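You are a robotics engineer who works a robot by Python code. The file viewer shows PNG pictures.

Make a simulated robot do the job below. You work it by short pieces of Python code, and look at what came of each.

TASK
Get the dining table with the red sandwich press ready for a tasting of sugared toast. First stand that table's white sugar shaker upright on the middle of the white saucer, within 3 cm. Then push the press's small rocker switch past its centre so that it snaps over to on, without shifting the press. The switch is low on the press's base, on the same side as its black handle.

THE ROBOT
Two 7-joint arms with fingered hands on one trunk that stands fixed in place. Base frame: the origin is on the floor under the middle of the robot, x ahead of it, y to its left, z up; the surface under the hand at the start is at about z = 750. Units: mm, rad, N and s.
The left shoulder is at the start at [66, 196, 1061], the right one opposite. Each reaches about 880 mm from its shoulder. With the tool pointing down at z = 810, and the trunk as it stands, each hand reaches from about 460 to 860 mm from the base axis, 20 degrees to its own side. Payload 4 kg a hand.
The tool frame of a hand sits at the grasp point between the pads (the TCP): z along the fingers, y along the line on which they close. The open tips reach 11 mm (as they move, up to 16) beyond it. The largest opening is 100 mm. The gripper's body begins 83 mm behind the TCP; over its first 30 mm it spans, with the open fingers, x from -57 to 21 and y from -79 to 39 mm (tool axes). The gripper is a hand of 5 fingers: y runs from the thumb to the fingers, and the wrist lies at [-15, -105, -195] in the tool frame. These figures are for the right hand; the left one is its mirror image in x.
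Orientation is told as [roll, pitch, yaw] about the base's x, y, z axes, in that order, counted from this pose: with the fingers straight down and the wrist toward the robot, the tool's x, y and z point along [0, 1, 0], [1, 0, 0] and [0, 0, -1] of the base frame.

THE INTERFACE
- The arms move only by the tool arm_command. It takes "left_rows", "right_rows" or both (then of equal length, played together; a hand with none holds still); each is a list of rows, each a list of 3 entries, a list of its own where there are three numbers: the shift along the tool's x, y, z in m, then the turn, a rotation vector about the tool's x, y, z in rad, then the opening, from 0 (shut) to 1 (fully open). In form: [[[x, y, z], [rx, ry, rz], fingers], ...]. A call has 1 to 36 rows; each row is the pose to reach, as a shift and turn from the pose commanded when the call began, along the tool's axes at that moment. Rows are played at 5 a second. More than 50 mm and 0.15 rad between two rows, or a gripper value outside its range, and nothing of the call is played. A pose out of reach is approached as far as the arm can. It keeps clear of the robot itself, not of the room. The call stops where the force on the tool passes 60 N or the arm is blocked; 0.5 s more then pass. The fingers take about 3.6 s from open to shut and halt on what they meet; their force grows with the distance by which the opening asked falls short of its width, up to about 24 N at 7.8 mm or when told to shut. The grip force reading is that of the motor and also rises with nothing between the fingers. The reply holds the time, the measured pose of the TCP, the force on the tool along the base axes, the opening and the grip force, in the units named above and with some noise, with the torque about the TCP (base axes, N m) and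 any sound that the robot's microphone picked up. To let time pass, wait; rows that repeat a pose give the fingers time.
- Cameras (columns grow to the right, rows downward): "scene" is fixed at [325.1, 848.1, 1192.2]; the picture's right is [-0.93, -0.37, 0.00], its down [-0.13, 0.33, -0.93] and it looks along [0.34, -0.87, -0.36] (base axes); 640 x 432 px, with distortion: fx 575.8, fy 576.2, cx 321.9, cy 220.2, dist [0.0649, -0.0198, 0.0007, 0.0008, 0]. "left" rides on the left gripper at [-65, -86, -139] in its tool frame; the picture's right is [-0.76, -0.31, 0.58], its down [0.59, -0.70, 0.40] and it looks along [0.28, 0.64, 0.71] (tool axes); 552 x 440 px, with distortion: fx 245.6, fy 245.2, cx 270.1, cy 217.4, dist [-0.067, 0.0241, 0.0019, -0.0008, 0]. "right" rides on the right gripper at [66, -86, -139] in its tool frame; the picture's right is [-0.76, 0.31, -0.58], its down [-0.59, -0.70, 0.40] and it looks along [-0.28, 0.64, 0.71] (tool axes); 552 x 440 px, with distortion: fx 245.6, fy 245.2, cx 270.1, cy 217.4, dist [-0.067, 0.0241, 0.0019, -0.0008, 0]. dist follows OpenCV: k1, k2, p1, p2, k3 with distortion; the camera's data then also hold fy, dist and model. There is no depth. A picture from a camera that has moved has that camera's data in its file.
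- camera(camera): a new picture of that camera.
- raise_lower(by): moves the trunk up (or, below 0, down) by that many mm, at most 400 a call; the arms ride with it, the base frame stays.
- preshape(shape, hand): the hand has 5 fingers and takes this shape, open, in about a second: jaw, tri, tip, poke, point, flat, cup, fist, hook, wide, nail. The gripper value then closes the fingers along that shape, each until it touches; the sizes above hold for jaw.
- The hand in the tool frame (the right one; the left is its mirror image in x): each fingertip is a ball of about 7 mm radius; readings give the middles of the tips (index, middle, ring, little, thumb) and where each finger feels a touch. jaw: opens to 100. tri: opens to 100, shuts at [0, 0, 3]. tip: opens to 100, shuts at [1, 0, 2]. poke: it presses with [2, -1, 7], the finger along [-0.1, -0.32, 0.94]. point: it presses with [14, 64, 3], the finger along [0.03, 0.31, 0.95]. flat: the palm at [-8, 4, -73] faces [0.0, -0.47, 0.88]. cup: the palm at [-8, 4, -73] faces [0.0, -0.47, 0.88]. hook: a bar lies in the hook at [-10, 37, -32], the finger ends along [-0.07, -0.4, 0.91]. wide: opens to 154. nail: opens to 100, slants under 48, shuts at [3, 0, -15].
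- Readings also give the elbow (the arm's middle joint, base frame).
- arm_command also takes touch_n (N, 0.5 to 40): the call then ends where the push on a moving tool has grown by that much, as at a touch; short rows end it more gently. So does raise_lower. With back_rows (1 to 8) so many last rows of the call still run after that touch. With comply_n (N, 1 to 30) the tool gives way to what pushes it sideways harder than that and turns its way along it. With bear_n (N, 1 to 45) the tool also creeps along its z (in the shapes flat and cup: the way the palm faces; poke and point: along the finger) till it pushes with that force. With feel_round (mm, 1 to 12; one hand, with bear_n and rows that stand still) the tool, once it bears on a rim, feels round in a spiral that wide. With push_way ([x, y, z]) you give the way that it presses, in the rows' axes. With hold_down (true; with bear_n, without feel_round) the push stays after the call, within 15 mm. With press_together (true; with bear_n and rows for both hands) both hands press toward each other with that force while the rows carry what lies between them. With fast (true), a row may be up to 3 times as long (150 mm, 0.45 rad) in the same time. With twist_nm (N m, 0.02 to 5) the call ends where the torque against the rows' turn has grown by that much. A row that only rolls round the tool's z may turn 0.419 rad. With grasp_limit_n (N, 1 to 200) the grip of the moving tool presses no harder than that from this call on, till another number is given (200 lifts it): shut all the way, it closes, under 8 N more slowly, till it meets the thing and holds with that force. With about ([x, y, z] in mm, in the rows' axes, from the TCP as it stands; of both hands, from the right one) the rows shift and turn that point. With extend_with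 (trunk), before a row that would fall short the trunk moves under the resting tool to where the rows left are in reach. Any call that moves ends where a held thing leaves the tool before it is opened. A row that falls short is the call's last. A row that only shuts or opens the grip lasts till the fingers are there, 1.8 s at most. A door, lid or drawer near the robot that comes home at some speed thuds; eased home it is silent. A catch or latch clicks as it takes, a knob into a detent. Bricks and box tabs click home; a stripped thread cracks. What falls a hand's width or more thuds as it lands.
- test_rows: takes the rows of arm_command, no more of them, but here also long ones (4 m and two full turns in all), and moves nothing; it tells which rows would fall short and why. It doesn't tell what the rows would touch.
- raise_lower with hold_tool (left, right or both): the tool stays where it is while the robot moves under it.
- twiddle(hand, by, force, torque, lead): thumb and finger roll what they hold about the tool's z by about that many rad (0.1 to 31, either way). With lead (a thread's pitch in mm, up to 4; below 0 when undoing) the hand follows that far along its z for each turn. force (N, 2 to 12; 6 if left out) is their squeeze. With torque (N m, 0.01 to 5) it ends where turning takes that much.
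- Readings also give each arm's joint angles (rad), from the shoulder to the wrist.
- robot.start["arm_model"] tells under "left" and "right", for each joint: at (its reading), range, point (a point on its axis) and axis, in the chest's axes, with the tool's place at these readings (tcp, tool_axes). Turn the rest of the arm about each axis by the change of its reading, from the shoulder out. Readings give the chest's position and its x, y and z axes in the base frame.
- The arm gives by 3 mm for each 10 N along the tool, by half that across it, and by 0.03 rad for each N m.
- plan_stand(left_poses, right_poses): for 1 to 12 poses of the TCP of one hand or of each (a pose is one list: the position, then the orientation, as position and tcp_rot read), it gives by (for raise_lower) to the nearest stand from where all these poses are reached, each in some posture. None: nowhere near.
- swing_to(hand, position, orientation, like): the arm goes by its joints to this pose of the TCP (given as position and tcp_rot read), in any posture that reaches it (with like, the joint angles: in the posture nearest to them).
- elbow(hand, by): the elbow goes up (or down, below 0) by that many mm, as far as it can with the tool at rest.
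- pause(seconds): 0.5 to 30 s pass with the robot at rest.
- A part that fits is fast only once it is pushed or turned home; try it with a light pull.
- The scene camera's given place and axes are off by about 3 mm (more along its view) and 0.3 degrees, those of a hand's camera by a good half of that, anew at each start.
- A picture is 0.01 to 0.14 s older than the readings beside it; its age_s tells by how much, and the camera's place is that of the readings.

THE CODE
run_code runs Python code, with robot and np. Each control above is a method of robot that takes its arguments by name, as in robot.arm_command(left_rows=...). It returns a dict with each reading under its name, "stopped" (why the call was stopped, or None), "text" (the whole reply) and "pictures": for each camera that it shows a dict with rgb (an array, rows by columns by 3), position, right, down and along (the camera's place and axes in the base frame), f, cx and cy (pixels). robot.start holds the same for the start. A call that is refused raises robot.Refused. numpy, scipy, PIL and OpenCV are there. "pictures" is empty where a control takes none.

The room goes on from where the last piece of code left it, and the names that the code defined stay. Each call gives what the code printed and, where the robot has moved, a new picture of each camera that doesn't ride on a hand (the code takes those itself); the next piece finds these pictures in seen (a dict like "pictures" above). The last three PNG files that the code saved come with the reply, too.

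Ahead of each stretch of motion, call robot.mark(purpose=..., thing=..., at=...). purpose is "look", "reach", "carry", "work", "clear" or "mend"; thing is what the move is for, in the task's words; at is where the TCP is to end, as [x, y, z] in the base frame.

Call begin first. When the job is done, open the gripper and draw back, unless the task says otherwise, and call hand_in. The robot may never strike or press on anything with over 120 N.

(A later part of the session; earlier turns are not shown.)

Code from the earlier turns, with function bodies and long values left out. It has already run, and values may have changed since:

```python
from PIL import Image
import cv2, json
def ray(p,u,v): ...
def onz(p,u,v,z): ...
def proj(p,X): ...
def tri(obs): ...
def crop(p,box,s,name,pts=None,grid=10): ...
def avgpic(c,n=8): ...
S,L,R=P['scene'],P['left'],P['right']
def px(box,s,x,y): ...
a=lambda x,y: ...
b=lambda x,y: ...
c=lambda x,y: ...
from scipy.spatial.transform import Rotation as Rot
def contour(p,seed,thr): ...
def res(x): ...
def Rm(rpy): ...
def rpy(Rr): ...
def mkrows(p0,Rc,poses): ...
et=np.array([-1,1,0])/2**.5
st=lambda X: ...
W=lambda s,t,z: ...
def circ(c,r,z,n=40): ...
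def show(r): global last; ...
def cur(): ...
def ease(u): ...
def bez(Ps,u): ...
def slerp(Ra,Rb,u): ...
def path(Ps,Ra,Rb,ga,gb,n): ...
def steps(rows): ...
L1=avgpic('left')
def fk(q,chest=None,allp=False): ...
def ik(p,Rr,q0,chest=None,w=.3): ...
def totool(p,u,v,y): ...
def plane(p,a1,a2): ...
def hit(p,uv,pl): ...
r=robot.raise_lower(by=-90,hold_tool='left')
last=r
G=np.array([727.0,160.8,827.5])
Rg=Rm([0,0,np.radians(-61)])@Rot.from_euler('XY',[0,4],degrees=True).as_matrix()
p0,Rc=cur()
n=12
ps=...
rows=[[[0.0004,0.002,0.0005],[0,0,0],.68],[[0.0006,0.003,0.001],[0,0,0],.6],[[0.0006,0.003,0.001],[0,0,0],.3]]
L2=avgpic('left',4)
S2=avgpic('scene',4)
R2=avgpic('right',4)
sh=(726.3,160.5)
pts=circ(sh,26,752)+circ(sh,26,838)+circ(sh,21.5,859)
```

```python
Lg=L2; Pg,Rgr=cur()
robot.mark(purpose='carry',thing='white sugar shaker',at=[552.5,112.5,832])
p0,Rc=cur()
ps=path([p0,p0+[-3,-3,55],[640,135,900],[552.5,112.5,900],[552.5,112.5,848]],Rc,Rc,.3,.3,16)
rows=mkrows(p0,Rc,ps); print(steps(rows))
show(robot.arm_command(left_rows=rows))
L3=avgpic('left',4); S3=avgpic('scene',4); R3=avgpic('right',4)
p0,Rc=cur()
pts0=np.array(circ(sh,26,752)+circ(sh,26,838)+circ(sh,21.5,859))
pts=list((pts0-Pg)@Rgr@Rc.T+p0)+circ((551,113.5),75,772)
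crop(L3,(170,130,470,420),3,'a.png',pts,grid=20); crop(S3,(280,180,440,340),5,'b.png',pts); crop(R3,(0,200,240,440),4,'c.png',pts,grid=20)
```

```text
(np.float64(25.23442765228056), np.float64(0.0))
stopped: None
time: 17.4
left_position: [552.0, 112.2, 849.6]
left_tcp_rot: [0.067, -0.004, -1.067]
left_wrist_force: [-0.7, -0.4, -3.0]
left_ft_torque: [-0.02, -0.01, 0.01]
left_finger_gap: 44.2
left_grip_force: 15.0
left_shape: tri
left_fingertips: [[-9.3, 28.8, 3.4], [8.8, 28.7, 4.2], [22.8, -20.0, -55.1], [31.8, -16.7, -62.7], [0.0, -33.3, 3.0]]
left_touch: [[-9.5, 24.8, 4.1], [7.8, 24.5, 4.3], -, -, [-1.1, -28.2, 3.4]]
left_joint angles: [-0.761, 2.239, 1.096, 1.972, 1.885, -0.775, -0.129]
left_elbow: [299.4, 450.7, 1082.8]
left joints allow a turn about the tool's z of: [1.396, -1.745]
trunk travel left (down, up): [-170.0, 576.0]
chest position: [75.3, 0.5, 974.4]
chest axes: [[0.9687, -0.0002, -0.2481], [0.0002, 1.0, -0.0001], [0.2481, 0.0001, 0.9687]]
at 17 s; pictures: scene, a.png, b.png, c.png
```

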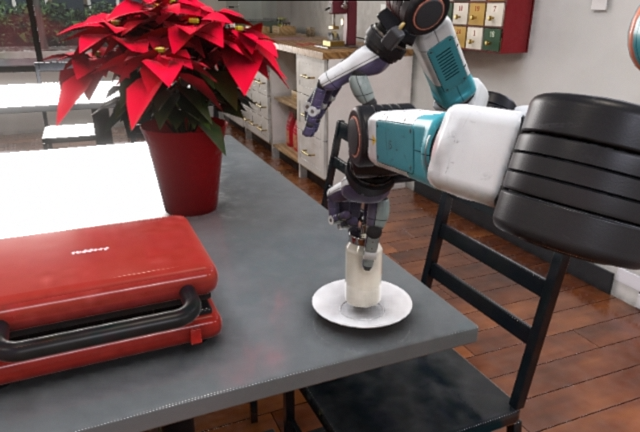

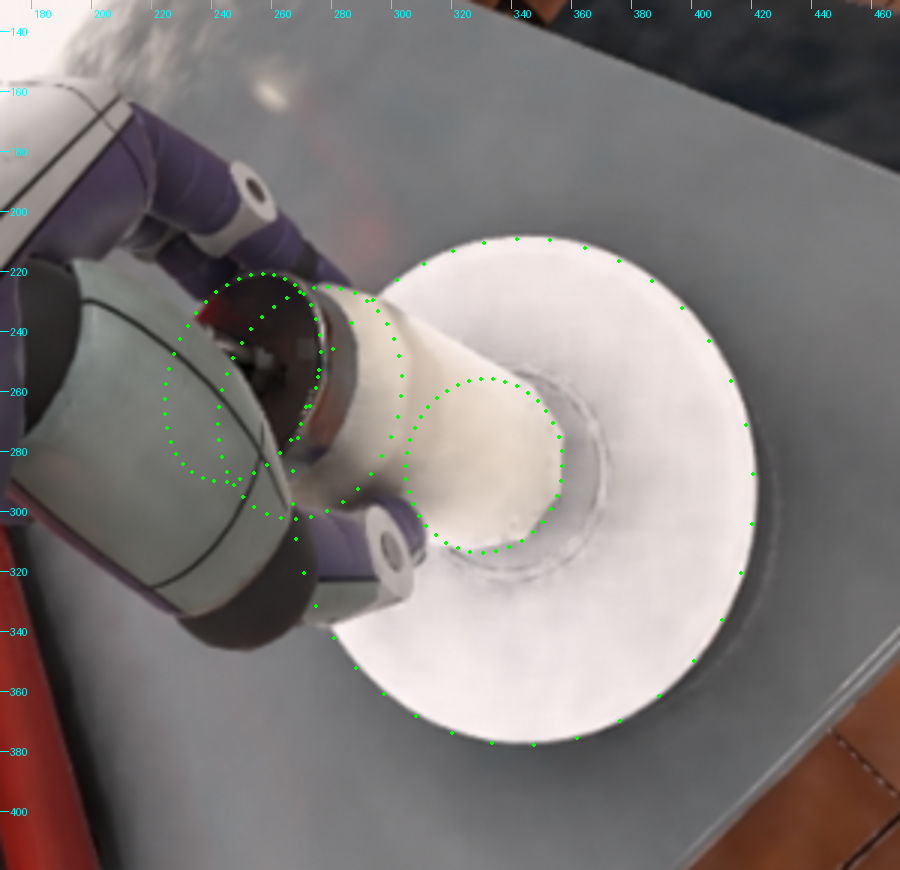

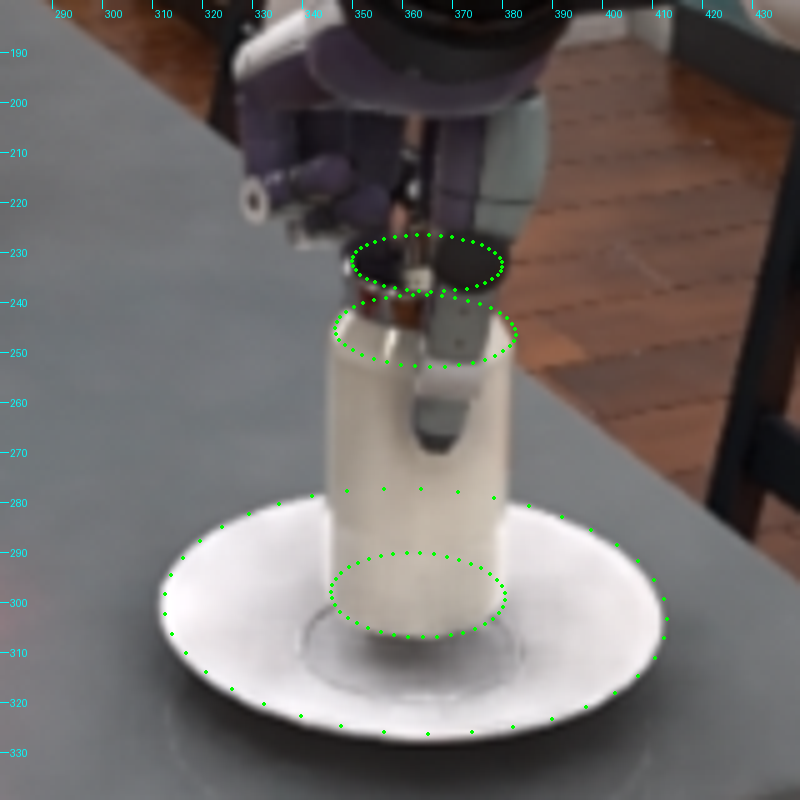

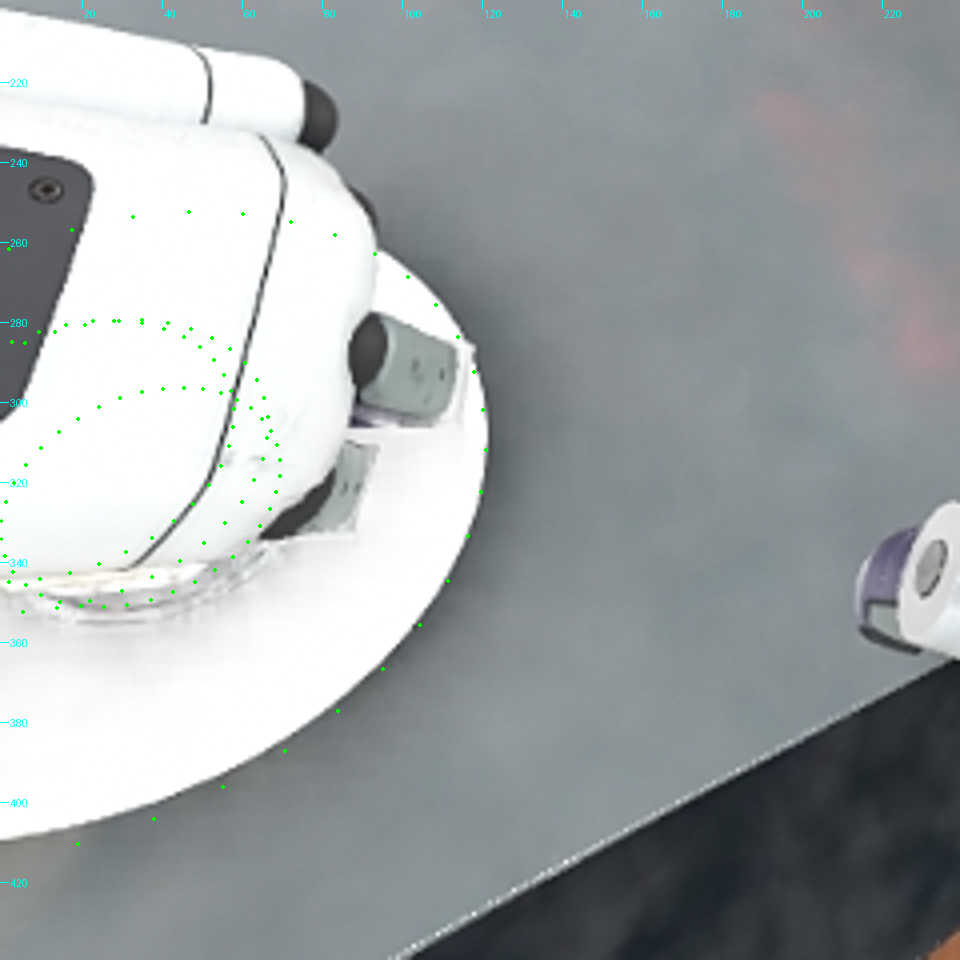

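```python
p0,Rc=cur()
ps=[(p0+[0,0,-d],Rc,.3) for d in [4,8,11,13,14.5,16,17.5,19,20.5,22,23.5,25]]
show(robot.arm_command(left_rows=mkrows(p0,Rc,ps),touch_n=3))
L3=avgpic('left',4); S3=avgpic('scene',4)
p0,Rc=cur()
pts=list((pts0-Pg)@Rgr@Rc.T+p0)+circ((551,113.5),75,772)
crop(L3,(170,130,470,420),3,'a.png',pts,grid=20); crop(S3,(280,180,440,340),5,'b.png')
ims=[crop(S,(178,318,214,354),12,None),crop(L,(322,125,358,161),12,None),crop(L1,(320,404,356,440),12,None),crop(R,(10,143,46,179),12,None),crop(R2,(2,104,38,140),12,None)]
o=Image.new('RGB',(432*3,864)); [o.paste(i,(432*(k%3),432*(k//3))) for k,i in enumerate(ims)]; o.save('c.png')
```

```text
stopped: stopped in row 9 (left hand): the force on the tool changed by as much as was asked; the commanded pose now lies on the row's line, as far along as the tool got
time: 19.6
left_position: [553.1, 112.0, 832.6]
left_tcp_rot: [0.067, -0.003, -1.067]
left_wrist_force: [-0.4, 0.5, -0.1]
left_ft_torque: [0.08, 0.02, 0.0]
left_finger_gap: 44.0
left_grip_force: 15.2
left_shape: tri
left_fingertips: [[-9.3, 28.8, 3.4], [9.0, 29.0, 3.3], [22.7, -18.5, -55.0], [31.8, -16.7, -62.7], [-1.0, -33.6, 3.1]]
left_touch: [[-9.2, 24.5, 3.8], [7.6, 23.9, 4.6], -, -, [-1.2, -27.7, 3.4]]
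left_joint angles: [-0.78, 2.244, 1.072, 1.981, 1.854, -0.74, -0.117]
left_elbow: [303.6, 448.2, 1078.5]
left joints allow a turn about the tool's z of: [1.396, -1.745]
trunk travel left (down, up): [-171.0, 576.0]
chest position: [75.2, 0.5, 974.3]
chest axes: [[0.9687, 0.0002, -0.2481], [-0.0003, 1.0, -0.0001], [0.2481, 0.0002, 0.9687]]
stopped in row 9 (left hand): the force on the tool changed by as much as was asked; the commanded pose now lies on the row's line, as far along as the tool got
at 20 s; pictures: scene, a.png, b.png, c.png
```

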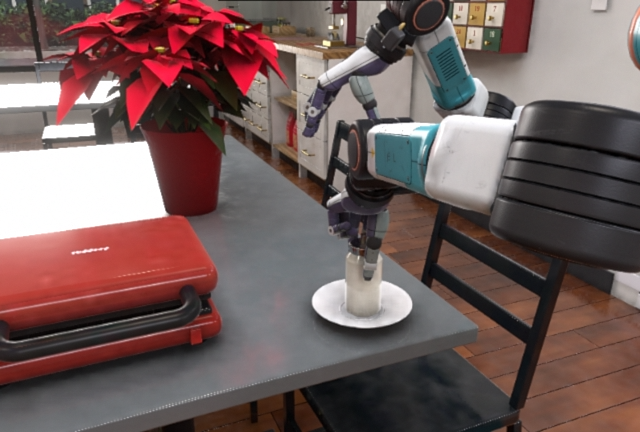

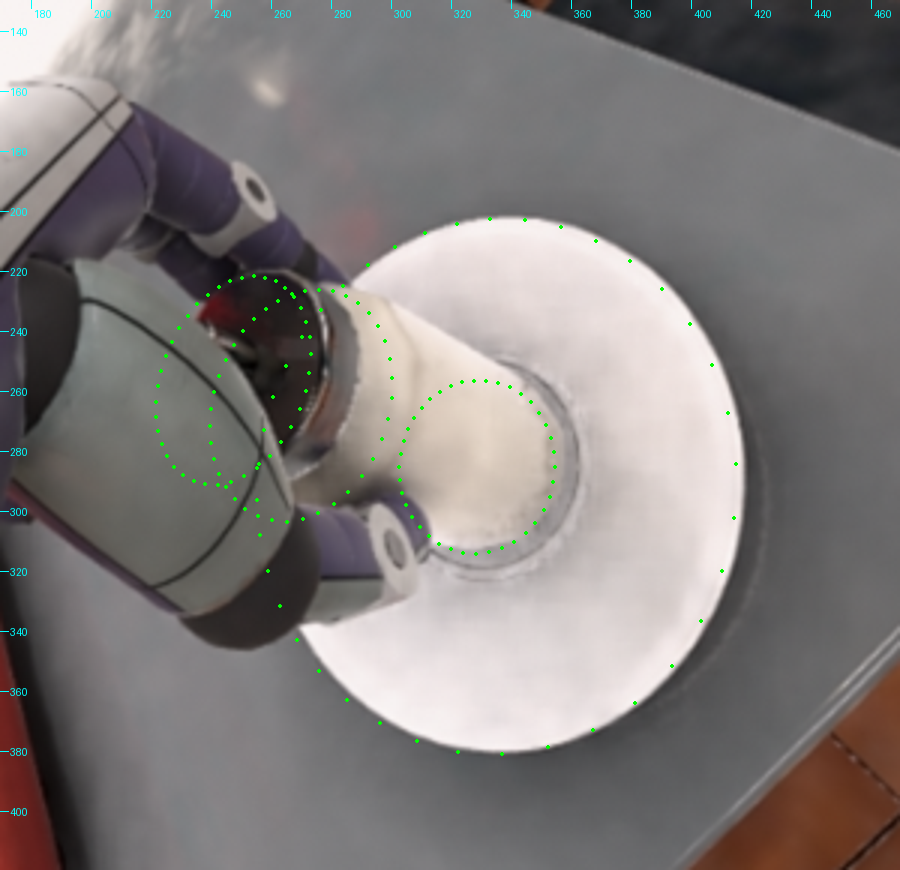

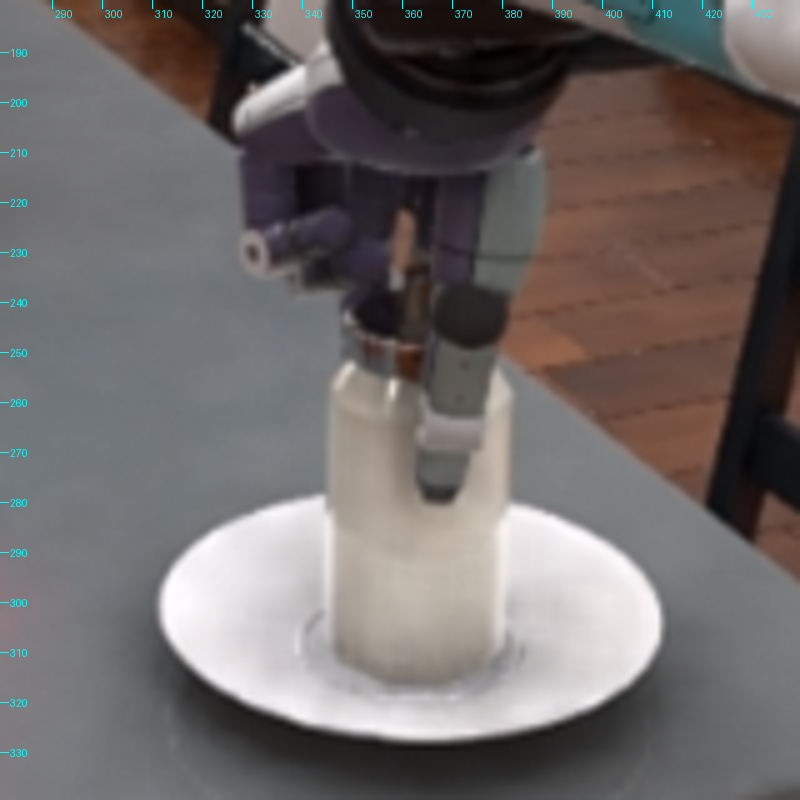

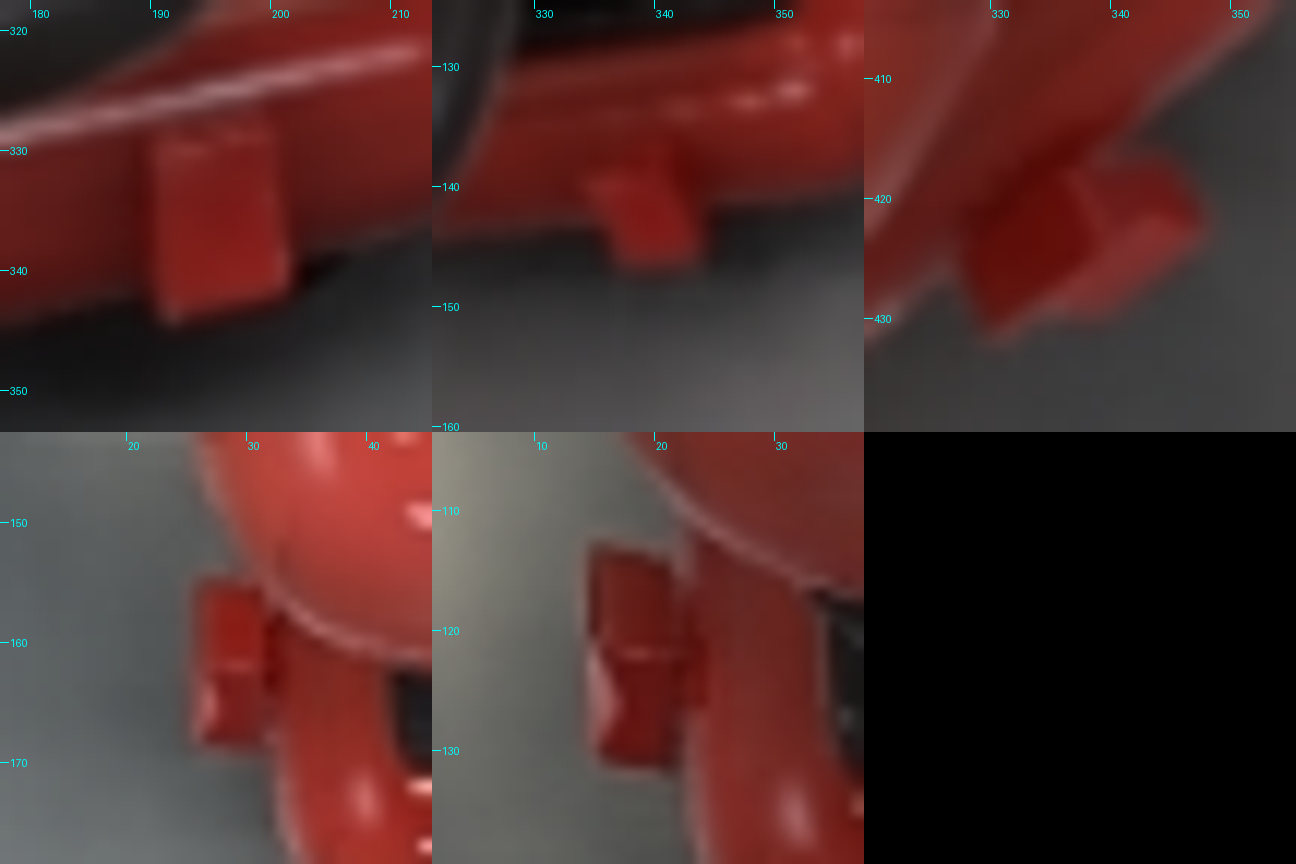

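```python
V=[(S,(178,318)),(L,(322,125)),(L1,(320,404)),(R,(10,143)),(R2,(2,104))]
cor={'UF':[(152,150),(151,178),(131,345),(197,146),(158,111)],'UN':[(270,135),(236,172),(241,250),(200,233),(160,218)],
'LF':[(162,324),(184,268),(241,322),None,None],'LN':[(292,298),(272,262),(344,232),(200,313),(168,333)],'MN':[None,None,(285,218),(216,275),(190,280)]}
for k,v in cor.items():
    ob=[(p,)+px(b_,12,*uv) for (p,b_),uv in zip(V,v) if uv]
    X,e=tri(ob); print(k,st(X),e, st(tri([o for o in ob if o[0] is S or o[0] is L1])[0]) if k!='MN' else '')
# handle bar centre line: planes from scene and left0
plS=plane(S,px((0,200),5,150,745),px((0,200),5,850,590))
for uv in [(300,640),(450,625),(620,602)]: print('bar',st(hit(L,px((215,60),7,*uv),plS)))
for uv in [(1005,520),(985,580),(940,615),(850,635),(600,695)]: print('outer',st(onz(S,*px((0,200),5,*uv),839)))
# table height from near edge
pl=plane(S,(80,431),(477.5,327))
for uv in [(430,192),(551,194.5)]: print('edge',st(hit(L,uv,pl)))
print('edge L3',st(hit(L3,px((170,130),3,850,672),pl)))
print(robot.start['left_elbow'],last['left_elbow'])
```

```text
UF [ 726.2 -300.1  789.6] [1.5, 3.3, 1.5, 2.4, 0.8] [ 726.8 -299.1  788.6]
UN [ 713.3 -300.1  788.5] [1.8, 4.3, 1.0, 2.9, 0.5] [ 714.3 -299.4  787.3]
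LF [ 726.7 -298.   768.4] [1.6, 2.0, 1.8] [ 727.4 -296.8  768.1]
LN [ 713.5 -297.7  769.2] [1.4, 3.6, 1.1, 2.9, 1.0] [ 714.  -296.9  768.1]
MN [ 713.2 -300.1  780.8] [1.4, 1.9, 1.5] 
bar [ 870.2 -260.6  833.4]
bar [ 806.9 -255.4  837.4]
bar [ 750.  -254.6  838.8]
outer [ 716.2 -272.8  839. ]
outer [ 726.9 -245.7  839. ]
outer [ 739.8 -234.   839. ]
outer [ 760.4 -233.6  839. ]
outer [ 815.1 -230.6  839. ]
edge [ 558.9 -215.6  744. ]
edge [ 432.3 -214.6  745. ]
edge L3 [ 442.1 -212.9  746.2]
[95.6, 538.5, 1013.2] [303.6, 448.2, 1078.5]
at 20 s; pictures: none, as the robot has not moved
```

```python
p0,Rc=cur()
Rs=Rm([0,0,np.radians(-45)])@Rot.from_euler('X',-8,degrees=True).as_matrix()
pre=W(709,-108,772)
ps=[(p0,Rc,.74)]
ps+=[(p0+[0,0,d],Rc,.74) for d in (6,20,40)]
st0=p0+[0,0,40]; n=15
for i in range(1,n+1):
    u=np.sin(i/n*np.pi/2)*.6+.4*ease(i/n)
    ps.append((bez([st0,st0+[0,0,95],[560,250,915],pre+[-4,-20,60],pre],u),slerp(Rc,Rs,ease(i/n)),.74))
rows=mkrows(p0,Rc,ps); print(steps(rows),len(rows))
tips=np.array([[-9,45,3],[9,45,4],[0,-46,3],[24,-16,-36]])
for p_,R_,_ in ps:
    T=p_+tips@R_.T
    print(np.round(p_),[(int(np.hypot(x[0]-551,x[1]-113.5)),int(x@et),int(x[2]-8)) for x in T[:3]])
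fin=W(720.3,-284,771)-Rs@np.array([11,102,-22])
print(robot.test_rows(left_rows=rows+mkrows(p0,Rc,path([pre,fin],Rs,Rs,.74,.74,4)))['text'])
```

```text
(np.float64(43.64366049759339), np.float64(0.03151342578882156)) 19
[553. 112. 833.] [(47, -352, 821), (48, -357, 821), (43, -267, 821)]
[553. 112. 839.] [(47, -352, 827), (48, -357, 827), (43, -267, 827)]
[553. 112. 853.] [(47, -352, 841), (48, -357, 841), (43, -267, 841)]
[553. 112. 873.] [(47, -352, 861), (48, -357, 861), (43, -267, 861)]
[553. 116. 894.] [(44, -350, 883), (45, -355, 883), (46, -265, 883)]
[554. 128. 910.] [(34, -342, 899), (38, -347, 899), (57, -257, 898)]
[555. 149. 919.] [(21, -328, 907), (35, -333, 907), (77, -242, 906)]
[557. 178. 918.] [(31, -309, 908), (48, -313, 908), (105, -223, 906)]
[559. 214. 911.] [(63, -286, 901), (79, -290, 901), (140, -199, 897)]
[562. 254. 897.] [(102, -260, 887), (116, -264, 887), (178, -173, 883)]
[565. 293. 879.] [(142, -235, 870), (156, -238, 870), (217, -147, 864)]
[568. 330. 859.] [(179, -211, 851), (193, -214, 850), (253, -123, 844)]
[571. 362. 838.] [(211, -191, 831), (225, -193, 830), (283, -102, 823)]
[573. 387. 819.] [(237, -176, 813), (251, -177, 812), (307, -86, 803)]
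[575. 404. 803.] [(255, -165, 797), (270, -166, 796), (324, -75, 786)]
[576. 415. 790.] [(267, -158, 784), (282, -159, 783), (334, -68, 772)]
[577. 422. 780.] [(274, -154, 774), (289, -155, 774), (340, -64, 762)]
[578. 424. 774.] [(277, -153, 769), (292, -153, 768), (342, -63, 756)]
[578. 425. 772.] [(278, -152, 767), (293, -153, 766), (343, -62, 754)]
every row is in reach
left fingertips at the last pose, as now bent (base frame): [[646.0, 344.0, 735.0], [658.0, 357.0, 735.0], [630.0, 406.0, 787.0], [637.0, 412.0, 795.0], [608.0, 393.0, 728.0]]
at 20 s; pictures: scene
```

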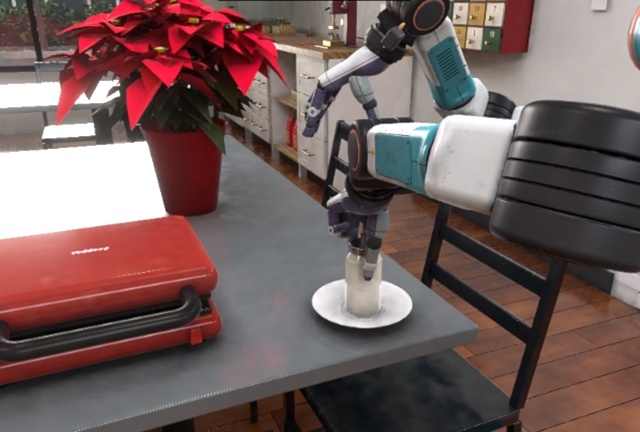

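```python
robot.mark(purpose='clear',thing='white sugar shaker',at=[float(v) for v in np.round(pre)])
show(robot.arm_command(left_rows=rows))
if last['stopped'] is None and np.linalg.norm(cur()[0]-pre)<8:
    robot.mark(purpose='reach',thing="press's rocker switch",at=[float(v) for v in np.round(fin)])
    show(robot.preshape(shape='flat',hand='left'))
L4=avgpic('left'); S4=avgpic('scene'); R4=avgpic('right')
sw=[W(713.5,-300,788.5),W(726.5,-300,788.5),W(713.5,-297.3,768.5),W(726.5,-297.3,768.5)]
crop(L4,(0,0,552,440),2,'a.png',sw,grid=50); crop(S4,(100,200,440,432),3,'b.png',grid=20); crop(R4,(0,0,276,440),2,'c.png',grid=50)
```

```text
stopped: None
time: 24.8
left_position: [577.3, 426.1, 773.1]
left_tcp_rot: [-0.002, -0.139, -0.786]
left_wrist_force: [0.4, 0.0, 0.6]
left_ft_torque: [-0.03, -0.02, 0.01]
left_finger_gap: 74.6
left_grip_force: 0.1
left_shape: tri
left_fingertips: [[-7.8, 43.3, 3.3], [9.0, 44.0, 3.6], [23.6, -15.4, -41.7], [32.7, -15.5, -48.6], [0.2, -44.7, 3.1]]
left_joint angles: [-0.892, 1.751, 1.012, 1.513, 2.274, -0.887, -0.953]
left_elbow: [179.8, 529.4, 990.8]
left joints allow a turn about the tool's z of: [2.269, -3.665]
trunk travel left (down, up): [-171.0, 576.0]
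chest position: [75.2, 0.6, 974.3]
chest axes: [[0.9687, 0.0002, -0.2481], [-0.0002, 1.0, -0.0002], [0.2481, 0.0002, 0.9687]]
stopped: None
time: 25.7
left_position: [577.5, 425.8, 773.3]
left_tcp_rot: [0.0, -0.137, -0.786]
left_wrist_force: [-0.1, 0.7, 1.3]
left_ft_torque: [0.01, -0.03, -0.04]
left_finger_gap: 92.9
left_grip_force: 0.1
left_shape: flat
left_fingertips: [[-11.5, 90.3, -24.5], [9.5, 95.7, -16.2], [32.3, 86.1, -17.5], [53.2, 64.9, -29.8], [-47.0, 52.7, -44.0]]
left_joint angles: [-0.892, 1.751, 1.012, 1.515, 2.272, -0.887, -0.951]
left_elbow: [180.2, 528.2, 989.2]
trunk travel left (down, up): [-171.0, 576.0]
chest position: [75.2, 0.6, 974.3]
chest axes: [[0.9687, 0.0002, -0.2481], [-0.0003, 1.0, -0.0002], [0.2481, 0.0002, 0.9687]]
at 26 s; pictures: scene, a.png, b.png, c.png
```

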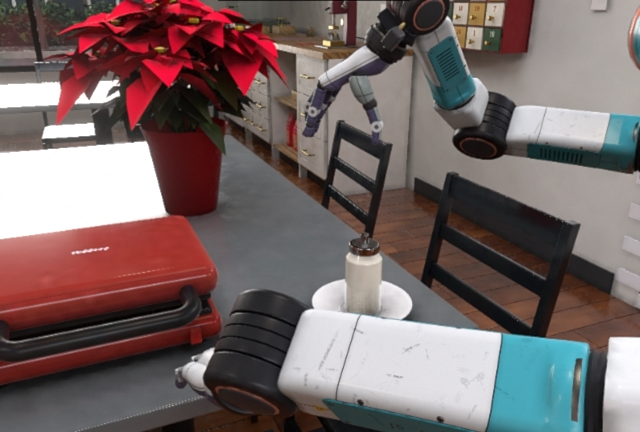

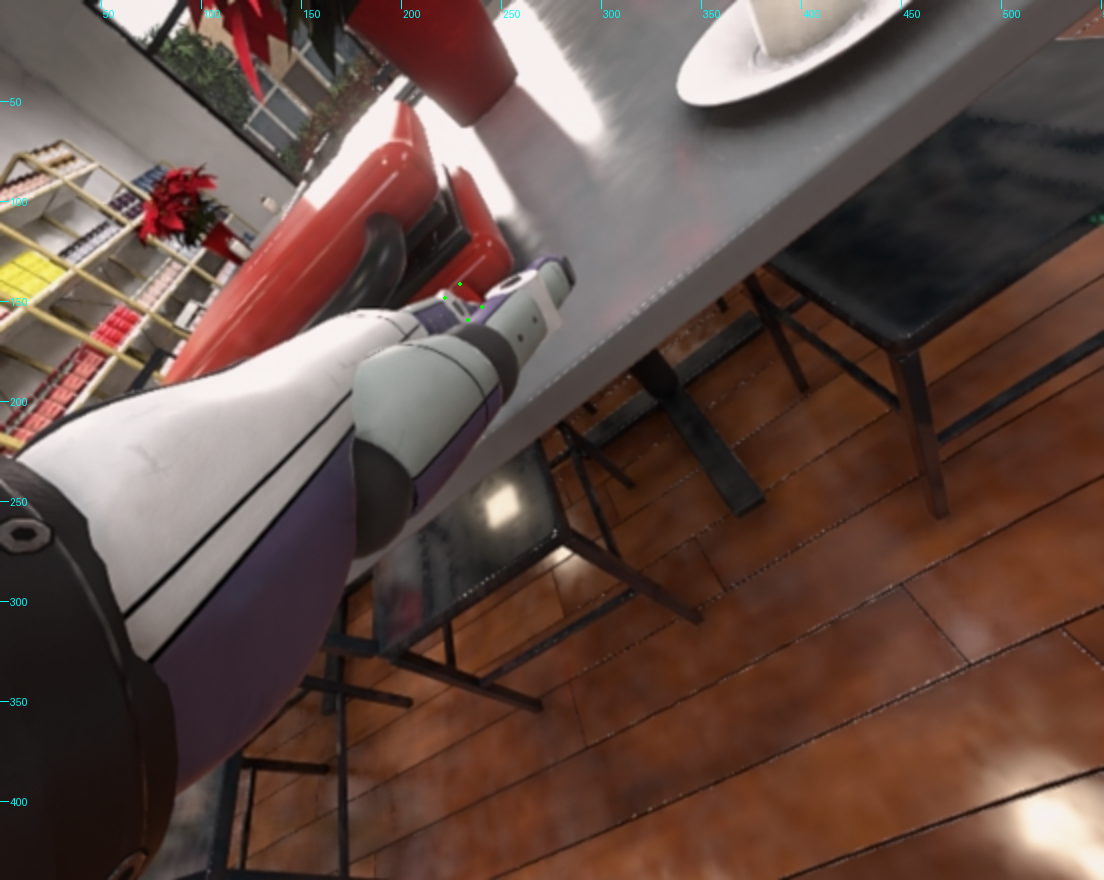

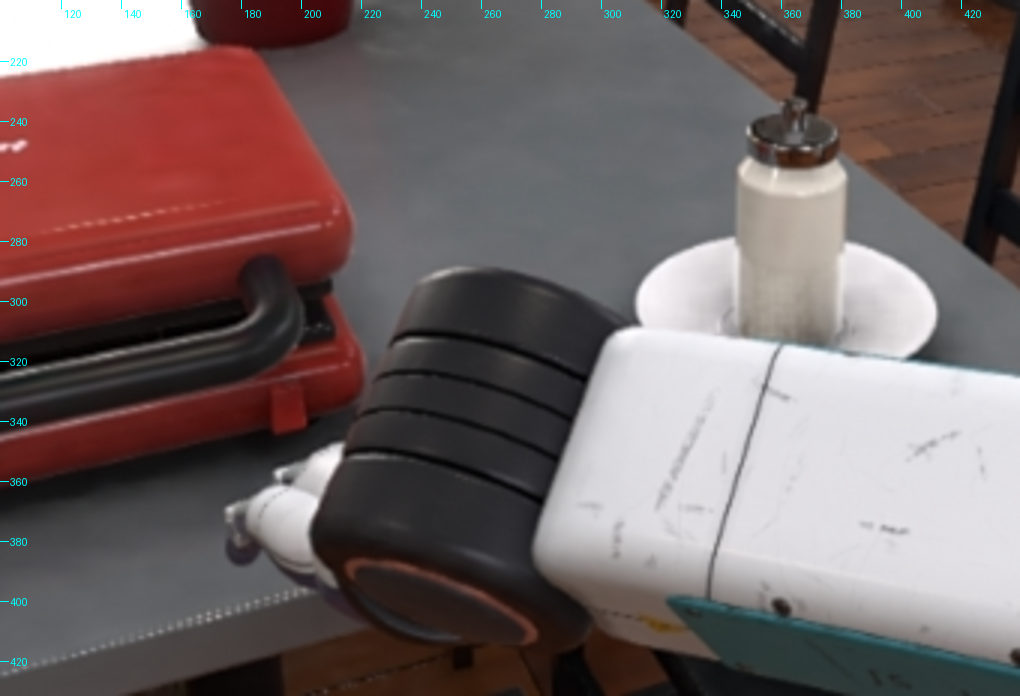

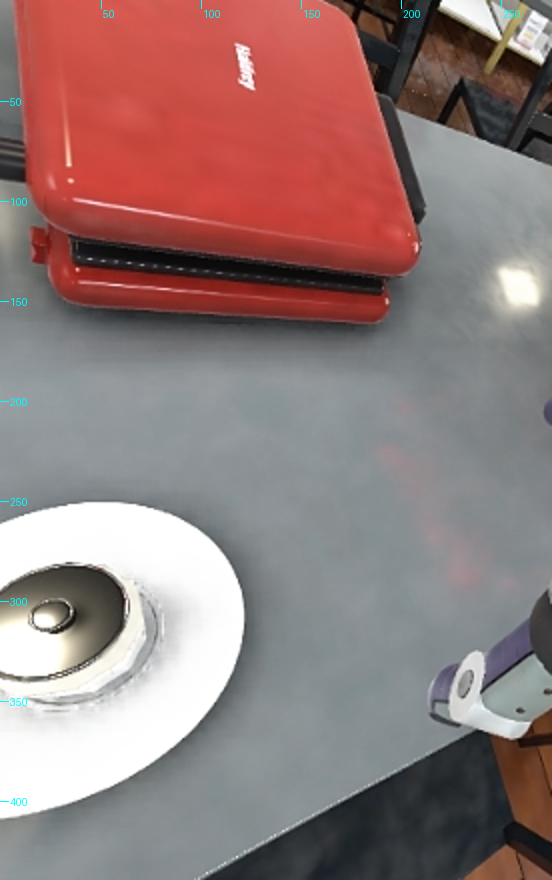

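```python
import re
def tipsnow():
    t=robot.test_rows(left_rows=[[[0,0,0],[0,0,0],1]])['text']
    return np.array(json.loads(t[t.index('[['):t.index(']]')+2]))
T=tipsnow(); p0,Rc=cur(); print([st(x) for x in T]); print(np.round((T-p0)@Rc,1))
crop(L4,(190,100,300,190),10,'a.png',sw+list(T))
for uv in [(600/2,347/2),(700/2,273/2),(800/2,194/2)]: print('edge',st(hit(L4,uv,pl)), st(hit(L4,uv,plane(L3,px((170,130),3,690,865),px((170,130),3,895,630)))))
crop(L4,(260,100,400,210),8,'b.png',[W(s,-208,750) for s in range(500,700,10)])
```

```text
[array([ 696.5, -193. ,  809. ]), array([ 718.4, -199.4,  801. ]), array([ 741. , -189.5,  802. ]), array([ 762.3, -166.9,  811. ]), array([ 661.9, -152.7,  823. ])]
[[-12.9  89.9 -23.7]
 [  9.   95.1 -14.9]
 [ 31.7  85.4 -17.2]
 [ 52.9  64.2 -29.2]
 [-47.6  51.9 -43. ]]
edge [ 670.3 -252.6  715.6] [ 665.  -200.2  754.1]
edge [ 556.6 -468.7  550.1] [ 607.  -203.3  749.1]
edge [ 411.8 -508.6  519.7] [ 551.3 -206.2  746.7]
at 26 s; pictures: scene, a.png, b.png
```

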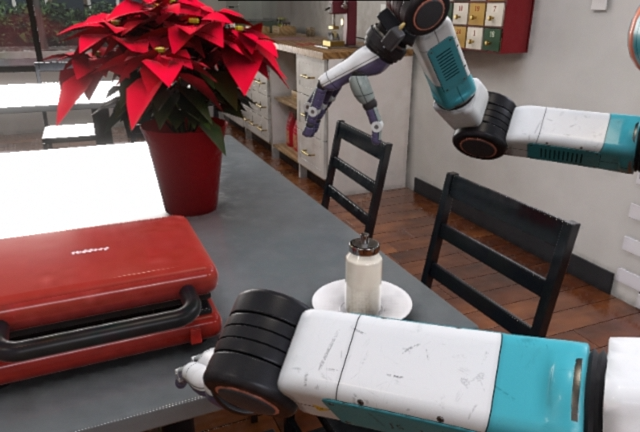

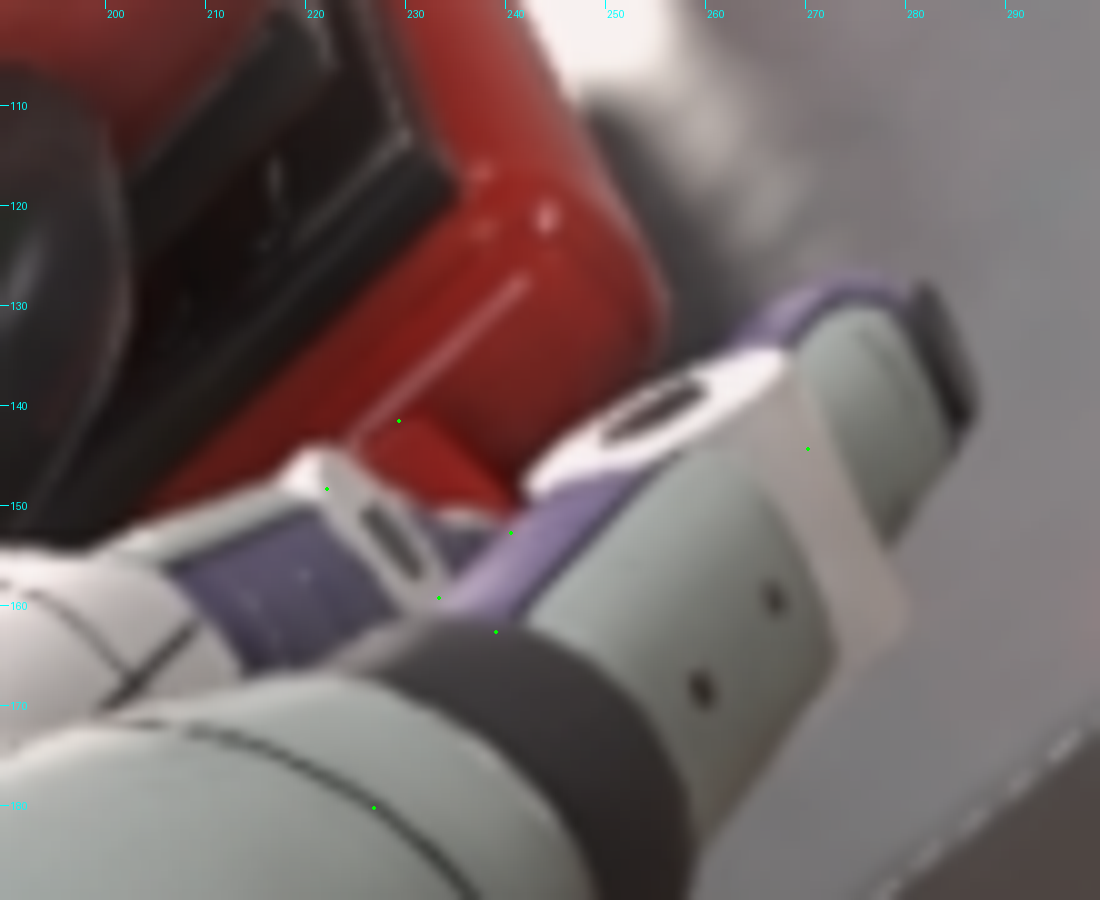

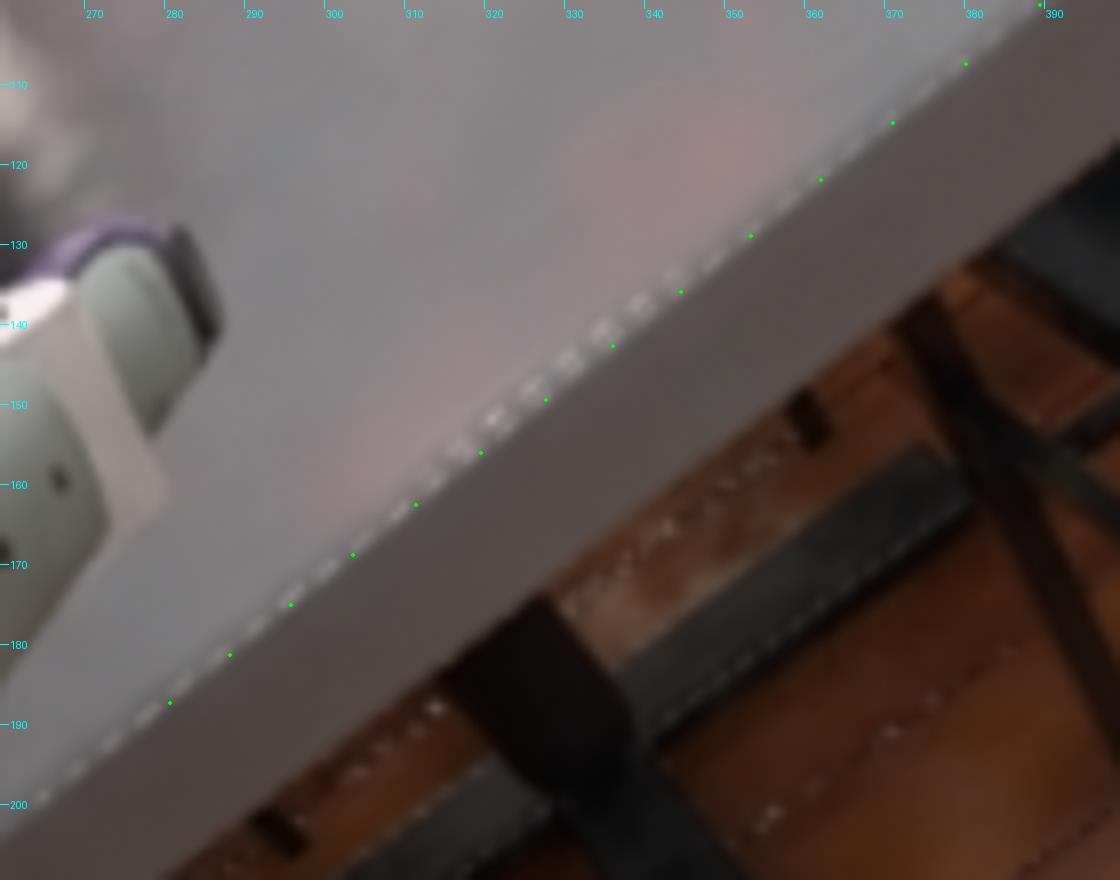

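```python
p0,Rc=cur()
tip=np.array([10,97,-17.5])
tgt=W(720,-272,777)-Rc@tip
ps=path([p0,p0+W(0,-30,-18),tgt],Rc,Rc,1,1,8)
show(robot.arm_command(left_rows=mkrows(p0,Rc,ps)))
p0,Rc=cur(); T=p0+np.array(last['left_fingertips'])@Rc.T; print([st(x) for x in T], tgt)
L5=avgpic('left'); S5=avgpic('scene'); R5=avgpic('right')
crop(L5,(170,80,310,200),7,'a.png',sw+list(T)); crop(S5,(150,280,260,390),8,'b.png',sw+list(T)); crop(R5,(0,80,70,160),10,'c.png',sw+list(T))
```

```text
stopped: None
time: 27.8
left_position: [627.1, 376.8, 746.6]
left_tcp_rot: [-0.002, -0.137, -0.784]
left_wrist_force: [0.7, -0.5, -0.1]
left_ft_torque: [0.01, 0.0, -0.02]
left_finger_gap: 0.0
left_grip_force: 0.0
left_shape: flat
left_fingertips: [[-11.8, 92.3, -26.7], [10.0, 103.5, -23.4], [31.4, 93.8, -25.8], [54.7, 71.6, -37.9], [-40.5, 56.4, -44.4]]
left_joint angles: [-0.951, 1.948, 0.927, 1.443, 2.402, -0.721, -0.977]
left_elbow: [240.8, 506.5, 1006.3]
left joints allow a turn about the tool's z of: [1.571, -0.349]
trunk travel left (down, up): [-171.0, 576.0]
chest position: [74.5, -0.4, 974.1]
chest axes: [[0.9691, -0.0004, -0.2468], [0.0003, 1.0, -0.0002], [0.2468, 0.0001, 0.9691]]
[array([ 698.2, -264.8,  785.7]), array([ 720.1, -276.3,  783.9]), array([ 741.4, -266.4,  784.9]), array([ 764.7, -242.7,  793.8]), array([ 669.5, -226.8,  798.4])] [628.15779574 376.01358752 746.41650326]
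at 28 s; pictures: scene, a.png, b.png, c.png
```

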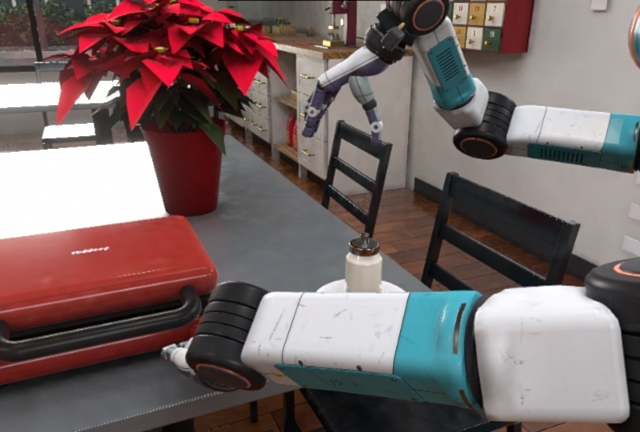

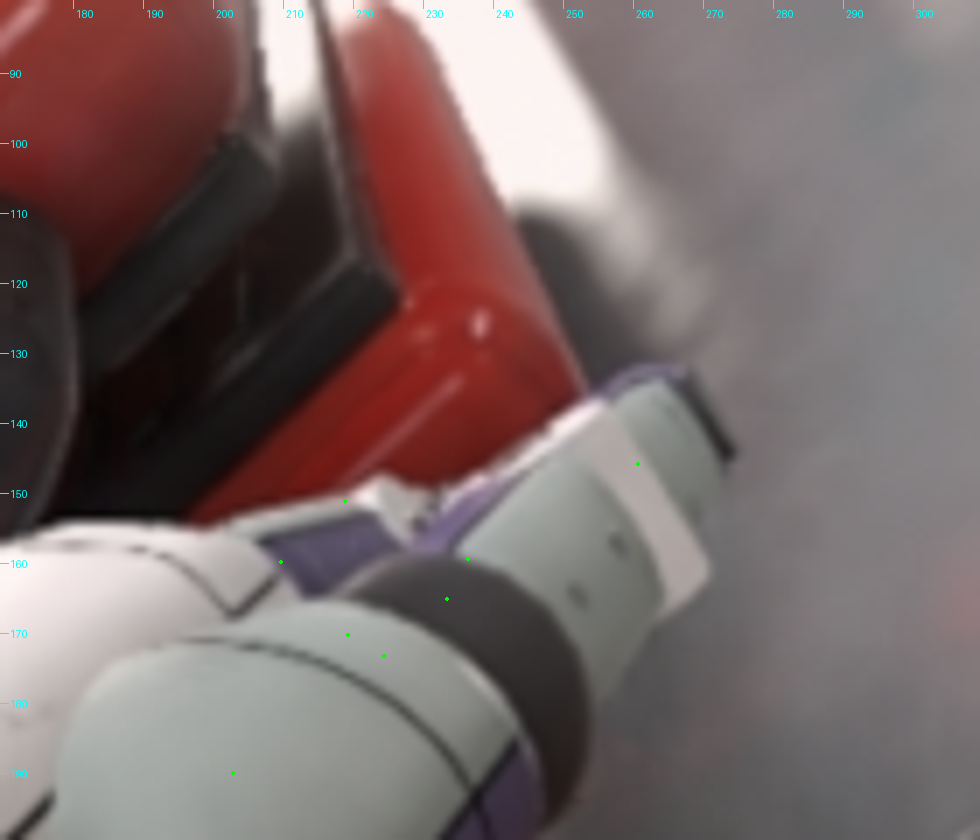

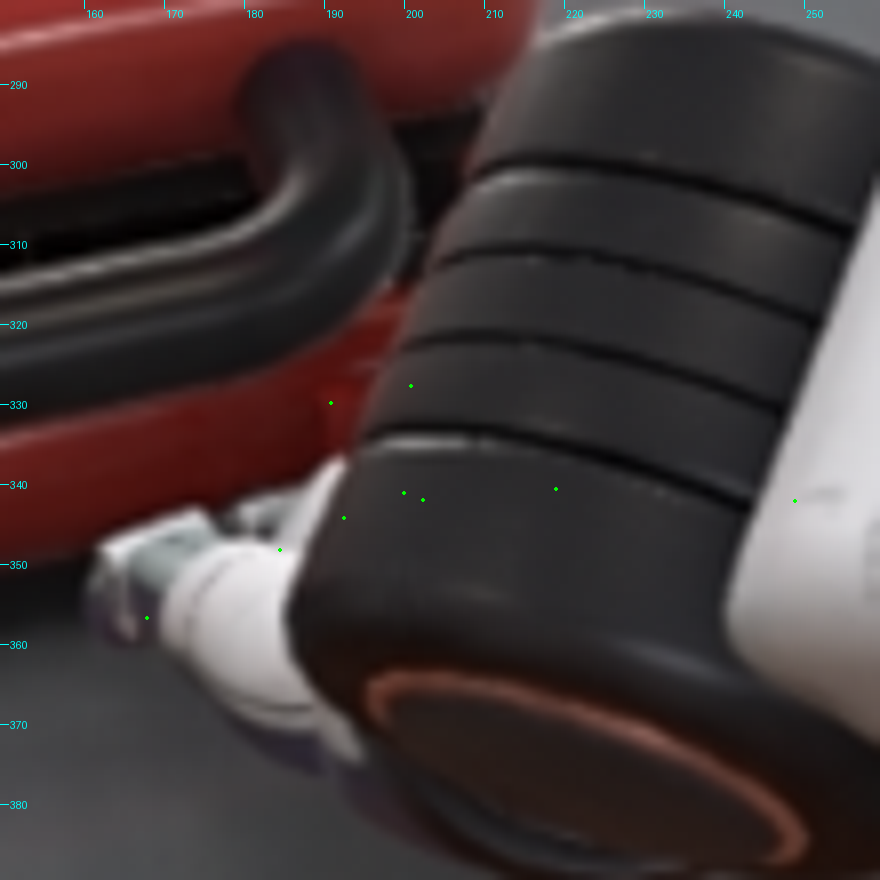

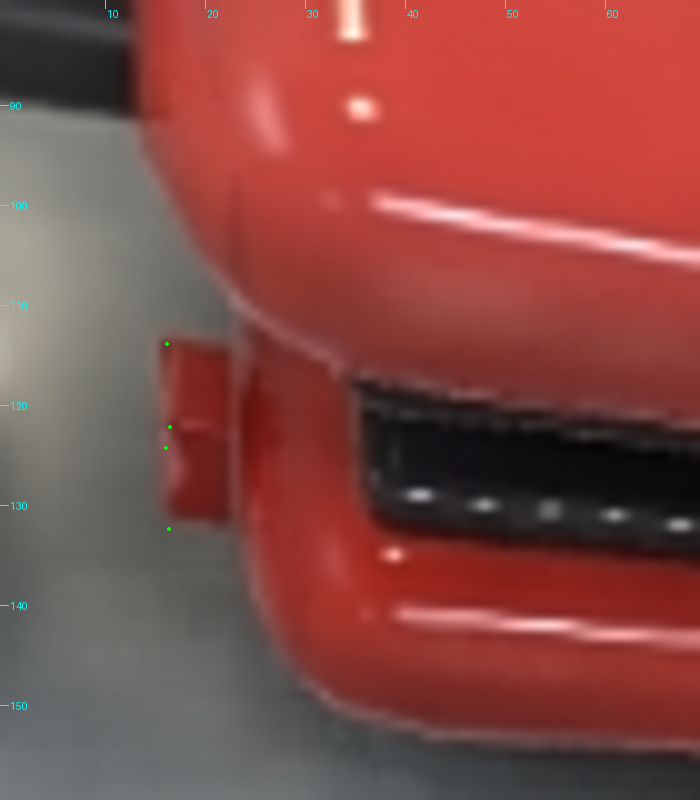

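```python
p0,Rc=cur(); tip=np.array(last['left_fingertips'][1])
ts=[(-278,779),(-281,774.5),(-284.5,772.2),(-287.5,772),(-289.5,772)]+[(t,772) for t in np.arange(-290.3,-297.1,-.7)]
ps=[(W(720,t,z)-Rc@tip,Rc,1) for t,z in ts]
robot.mark(purpose='work',thing="press's rocker switch",at=[float(v) for v in np.round(ps[-1][0])])
show(robot.arm_command(left_rows=mkrows(p0,Rc,ps),touch_n=5))
p0,Rc=cur(); T=p0+np.array(last['left_fingertips'])@Rc.T; print([st(x) for x in T])
L6=avgpic('left'); S6=avgpic('scene'); R6=avgpic('right')
o=Image.new('RGB',(1400,800)); o.paste(crop(R5,(0,80,70,160),10,None),(0,0)); o.paste(crop(R6,(0,80,70,160),10,None,list(T)),(700,0)); o.save('c.png')
crop(S6,(150,280,260,390),8,'b.png',sw+list(T))
```

```text
stopped: stopped in row 14 (left hand): the force on the tool changed by as much as was asked; the commanded pose now lies on the row's line, as far along as the tool got
time: 31.2
left_position: [638.4, 364.8, 732.7]
left_tcp_rot: [-0.002, -0.139, -0.784]
left_wrist_force: [-1.7, 1.5, -0.1]
left_ft_torque: [-0.02, 0.01, 0.05]
left_finger_gap: 92.9
left_grip_force: 0.1
left_shape: flat
left_fingertips: [[-11.8, 92.3, -26.7], [11.2, 101.5, -20.3], [31.4, 93.8, -25.8], [54.7, 71.6, -37.9], [-40.5, 56.4, -44.4]]
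left_touch: [-, [8.7, 109.4, -20.8], -, -, -]
left_joint angles: [-1.0, 1.988, 0.935, 1.424, 2.429, -0.679, -0.993]
left_elbow: [251.6, 499.1, 1002.5]
left joints allow a turn about the tool's z of: [1.222, -0.349]
trunk travel left (down, up): [-172.0, 575.0]
chest position: [74.6, -0.3, 974.1]
chest axes: [[0.969, 0.0001, -0.2469], [-0.0002, 1.0, -0.0003], [0.2469, 0.0003, 0.969]]
heard: click
stopped in row 14 (left hand): the force on the tool changed by as much as was asked; the commanded pose now lies on the row's line, as far along as the tool got
[array([ 697.7, -281.2,  772. ]), array([ 720.7, -291.2,  766.8]), array([ 740.9, -282.7,  771.2]), array([ 764.2, -259.1,  780. ]), array([ 669. , -243.2,  784.6])]
at 31 s; pictures: scene, c.png, b.png
```

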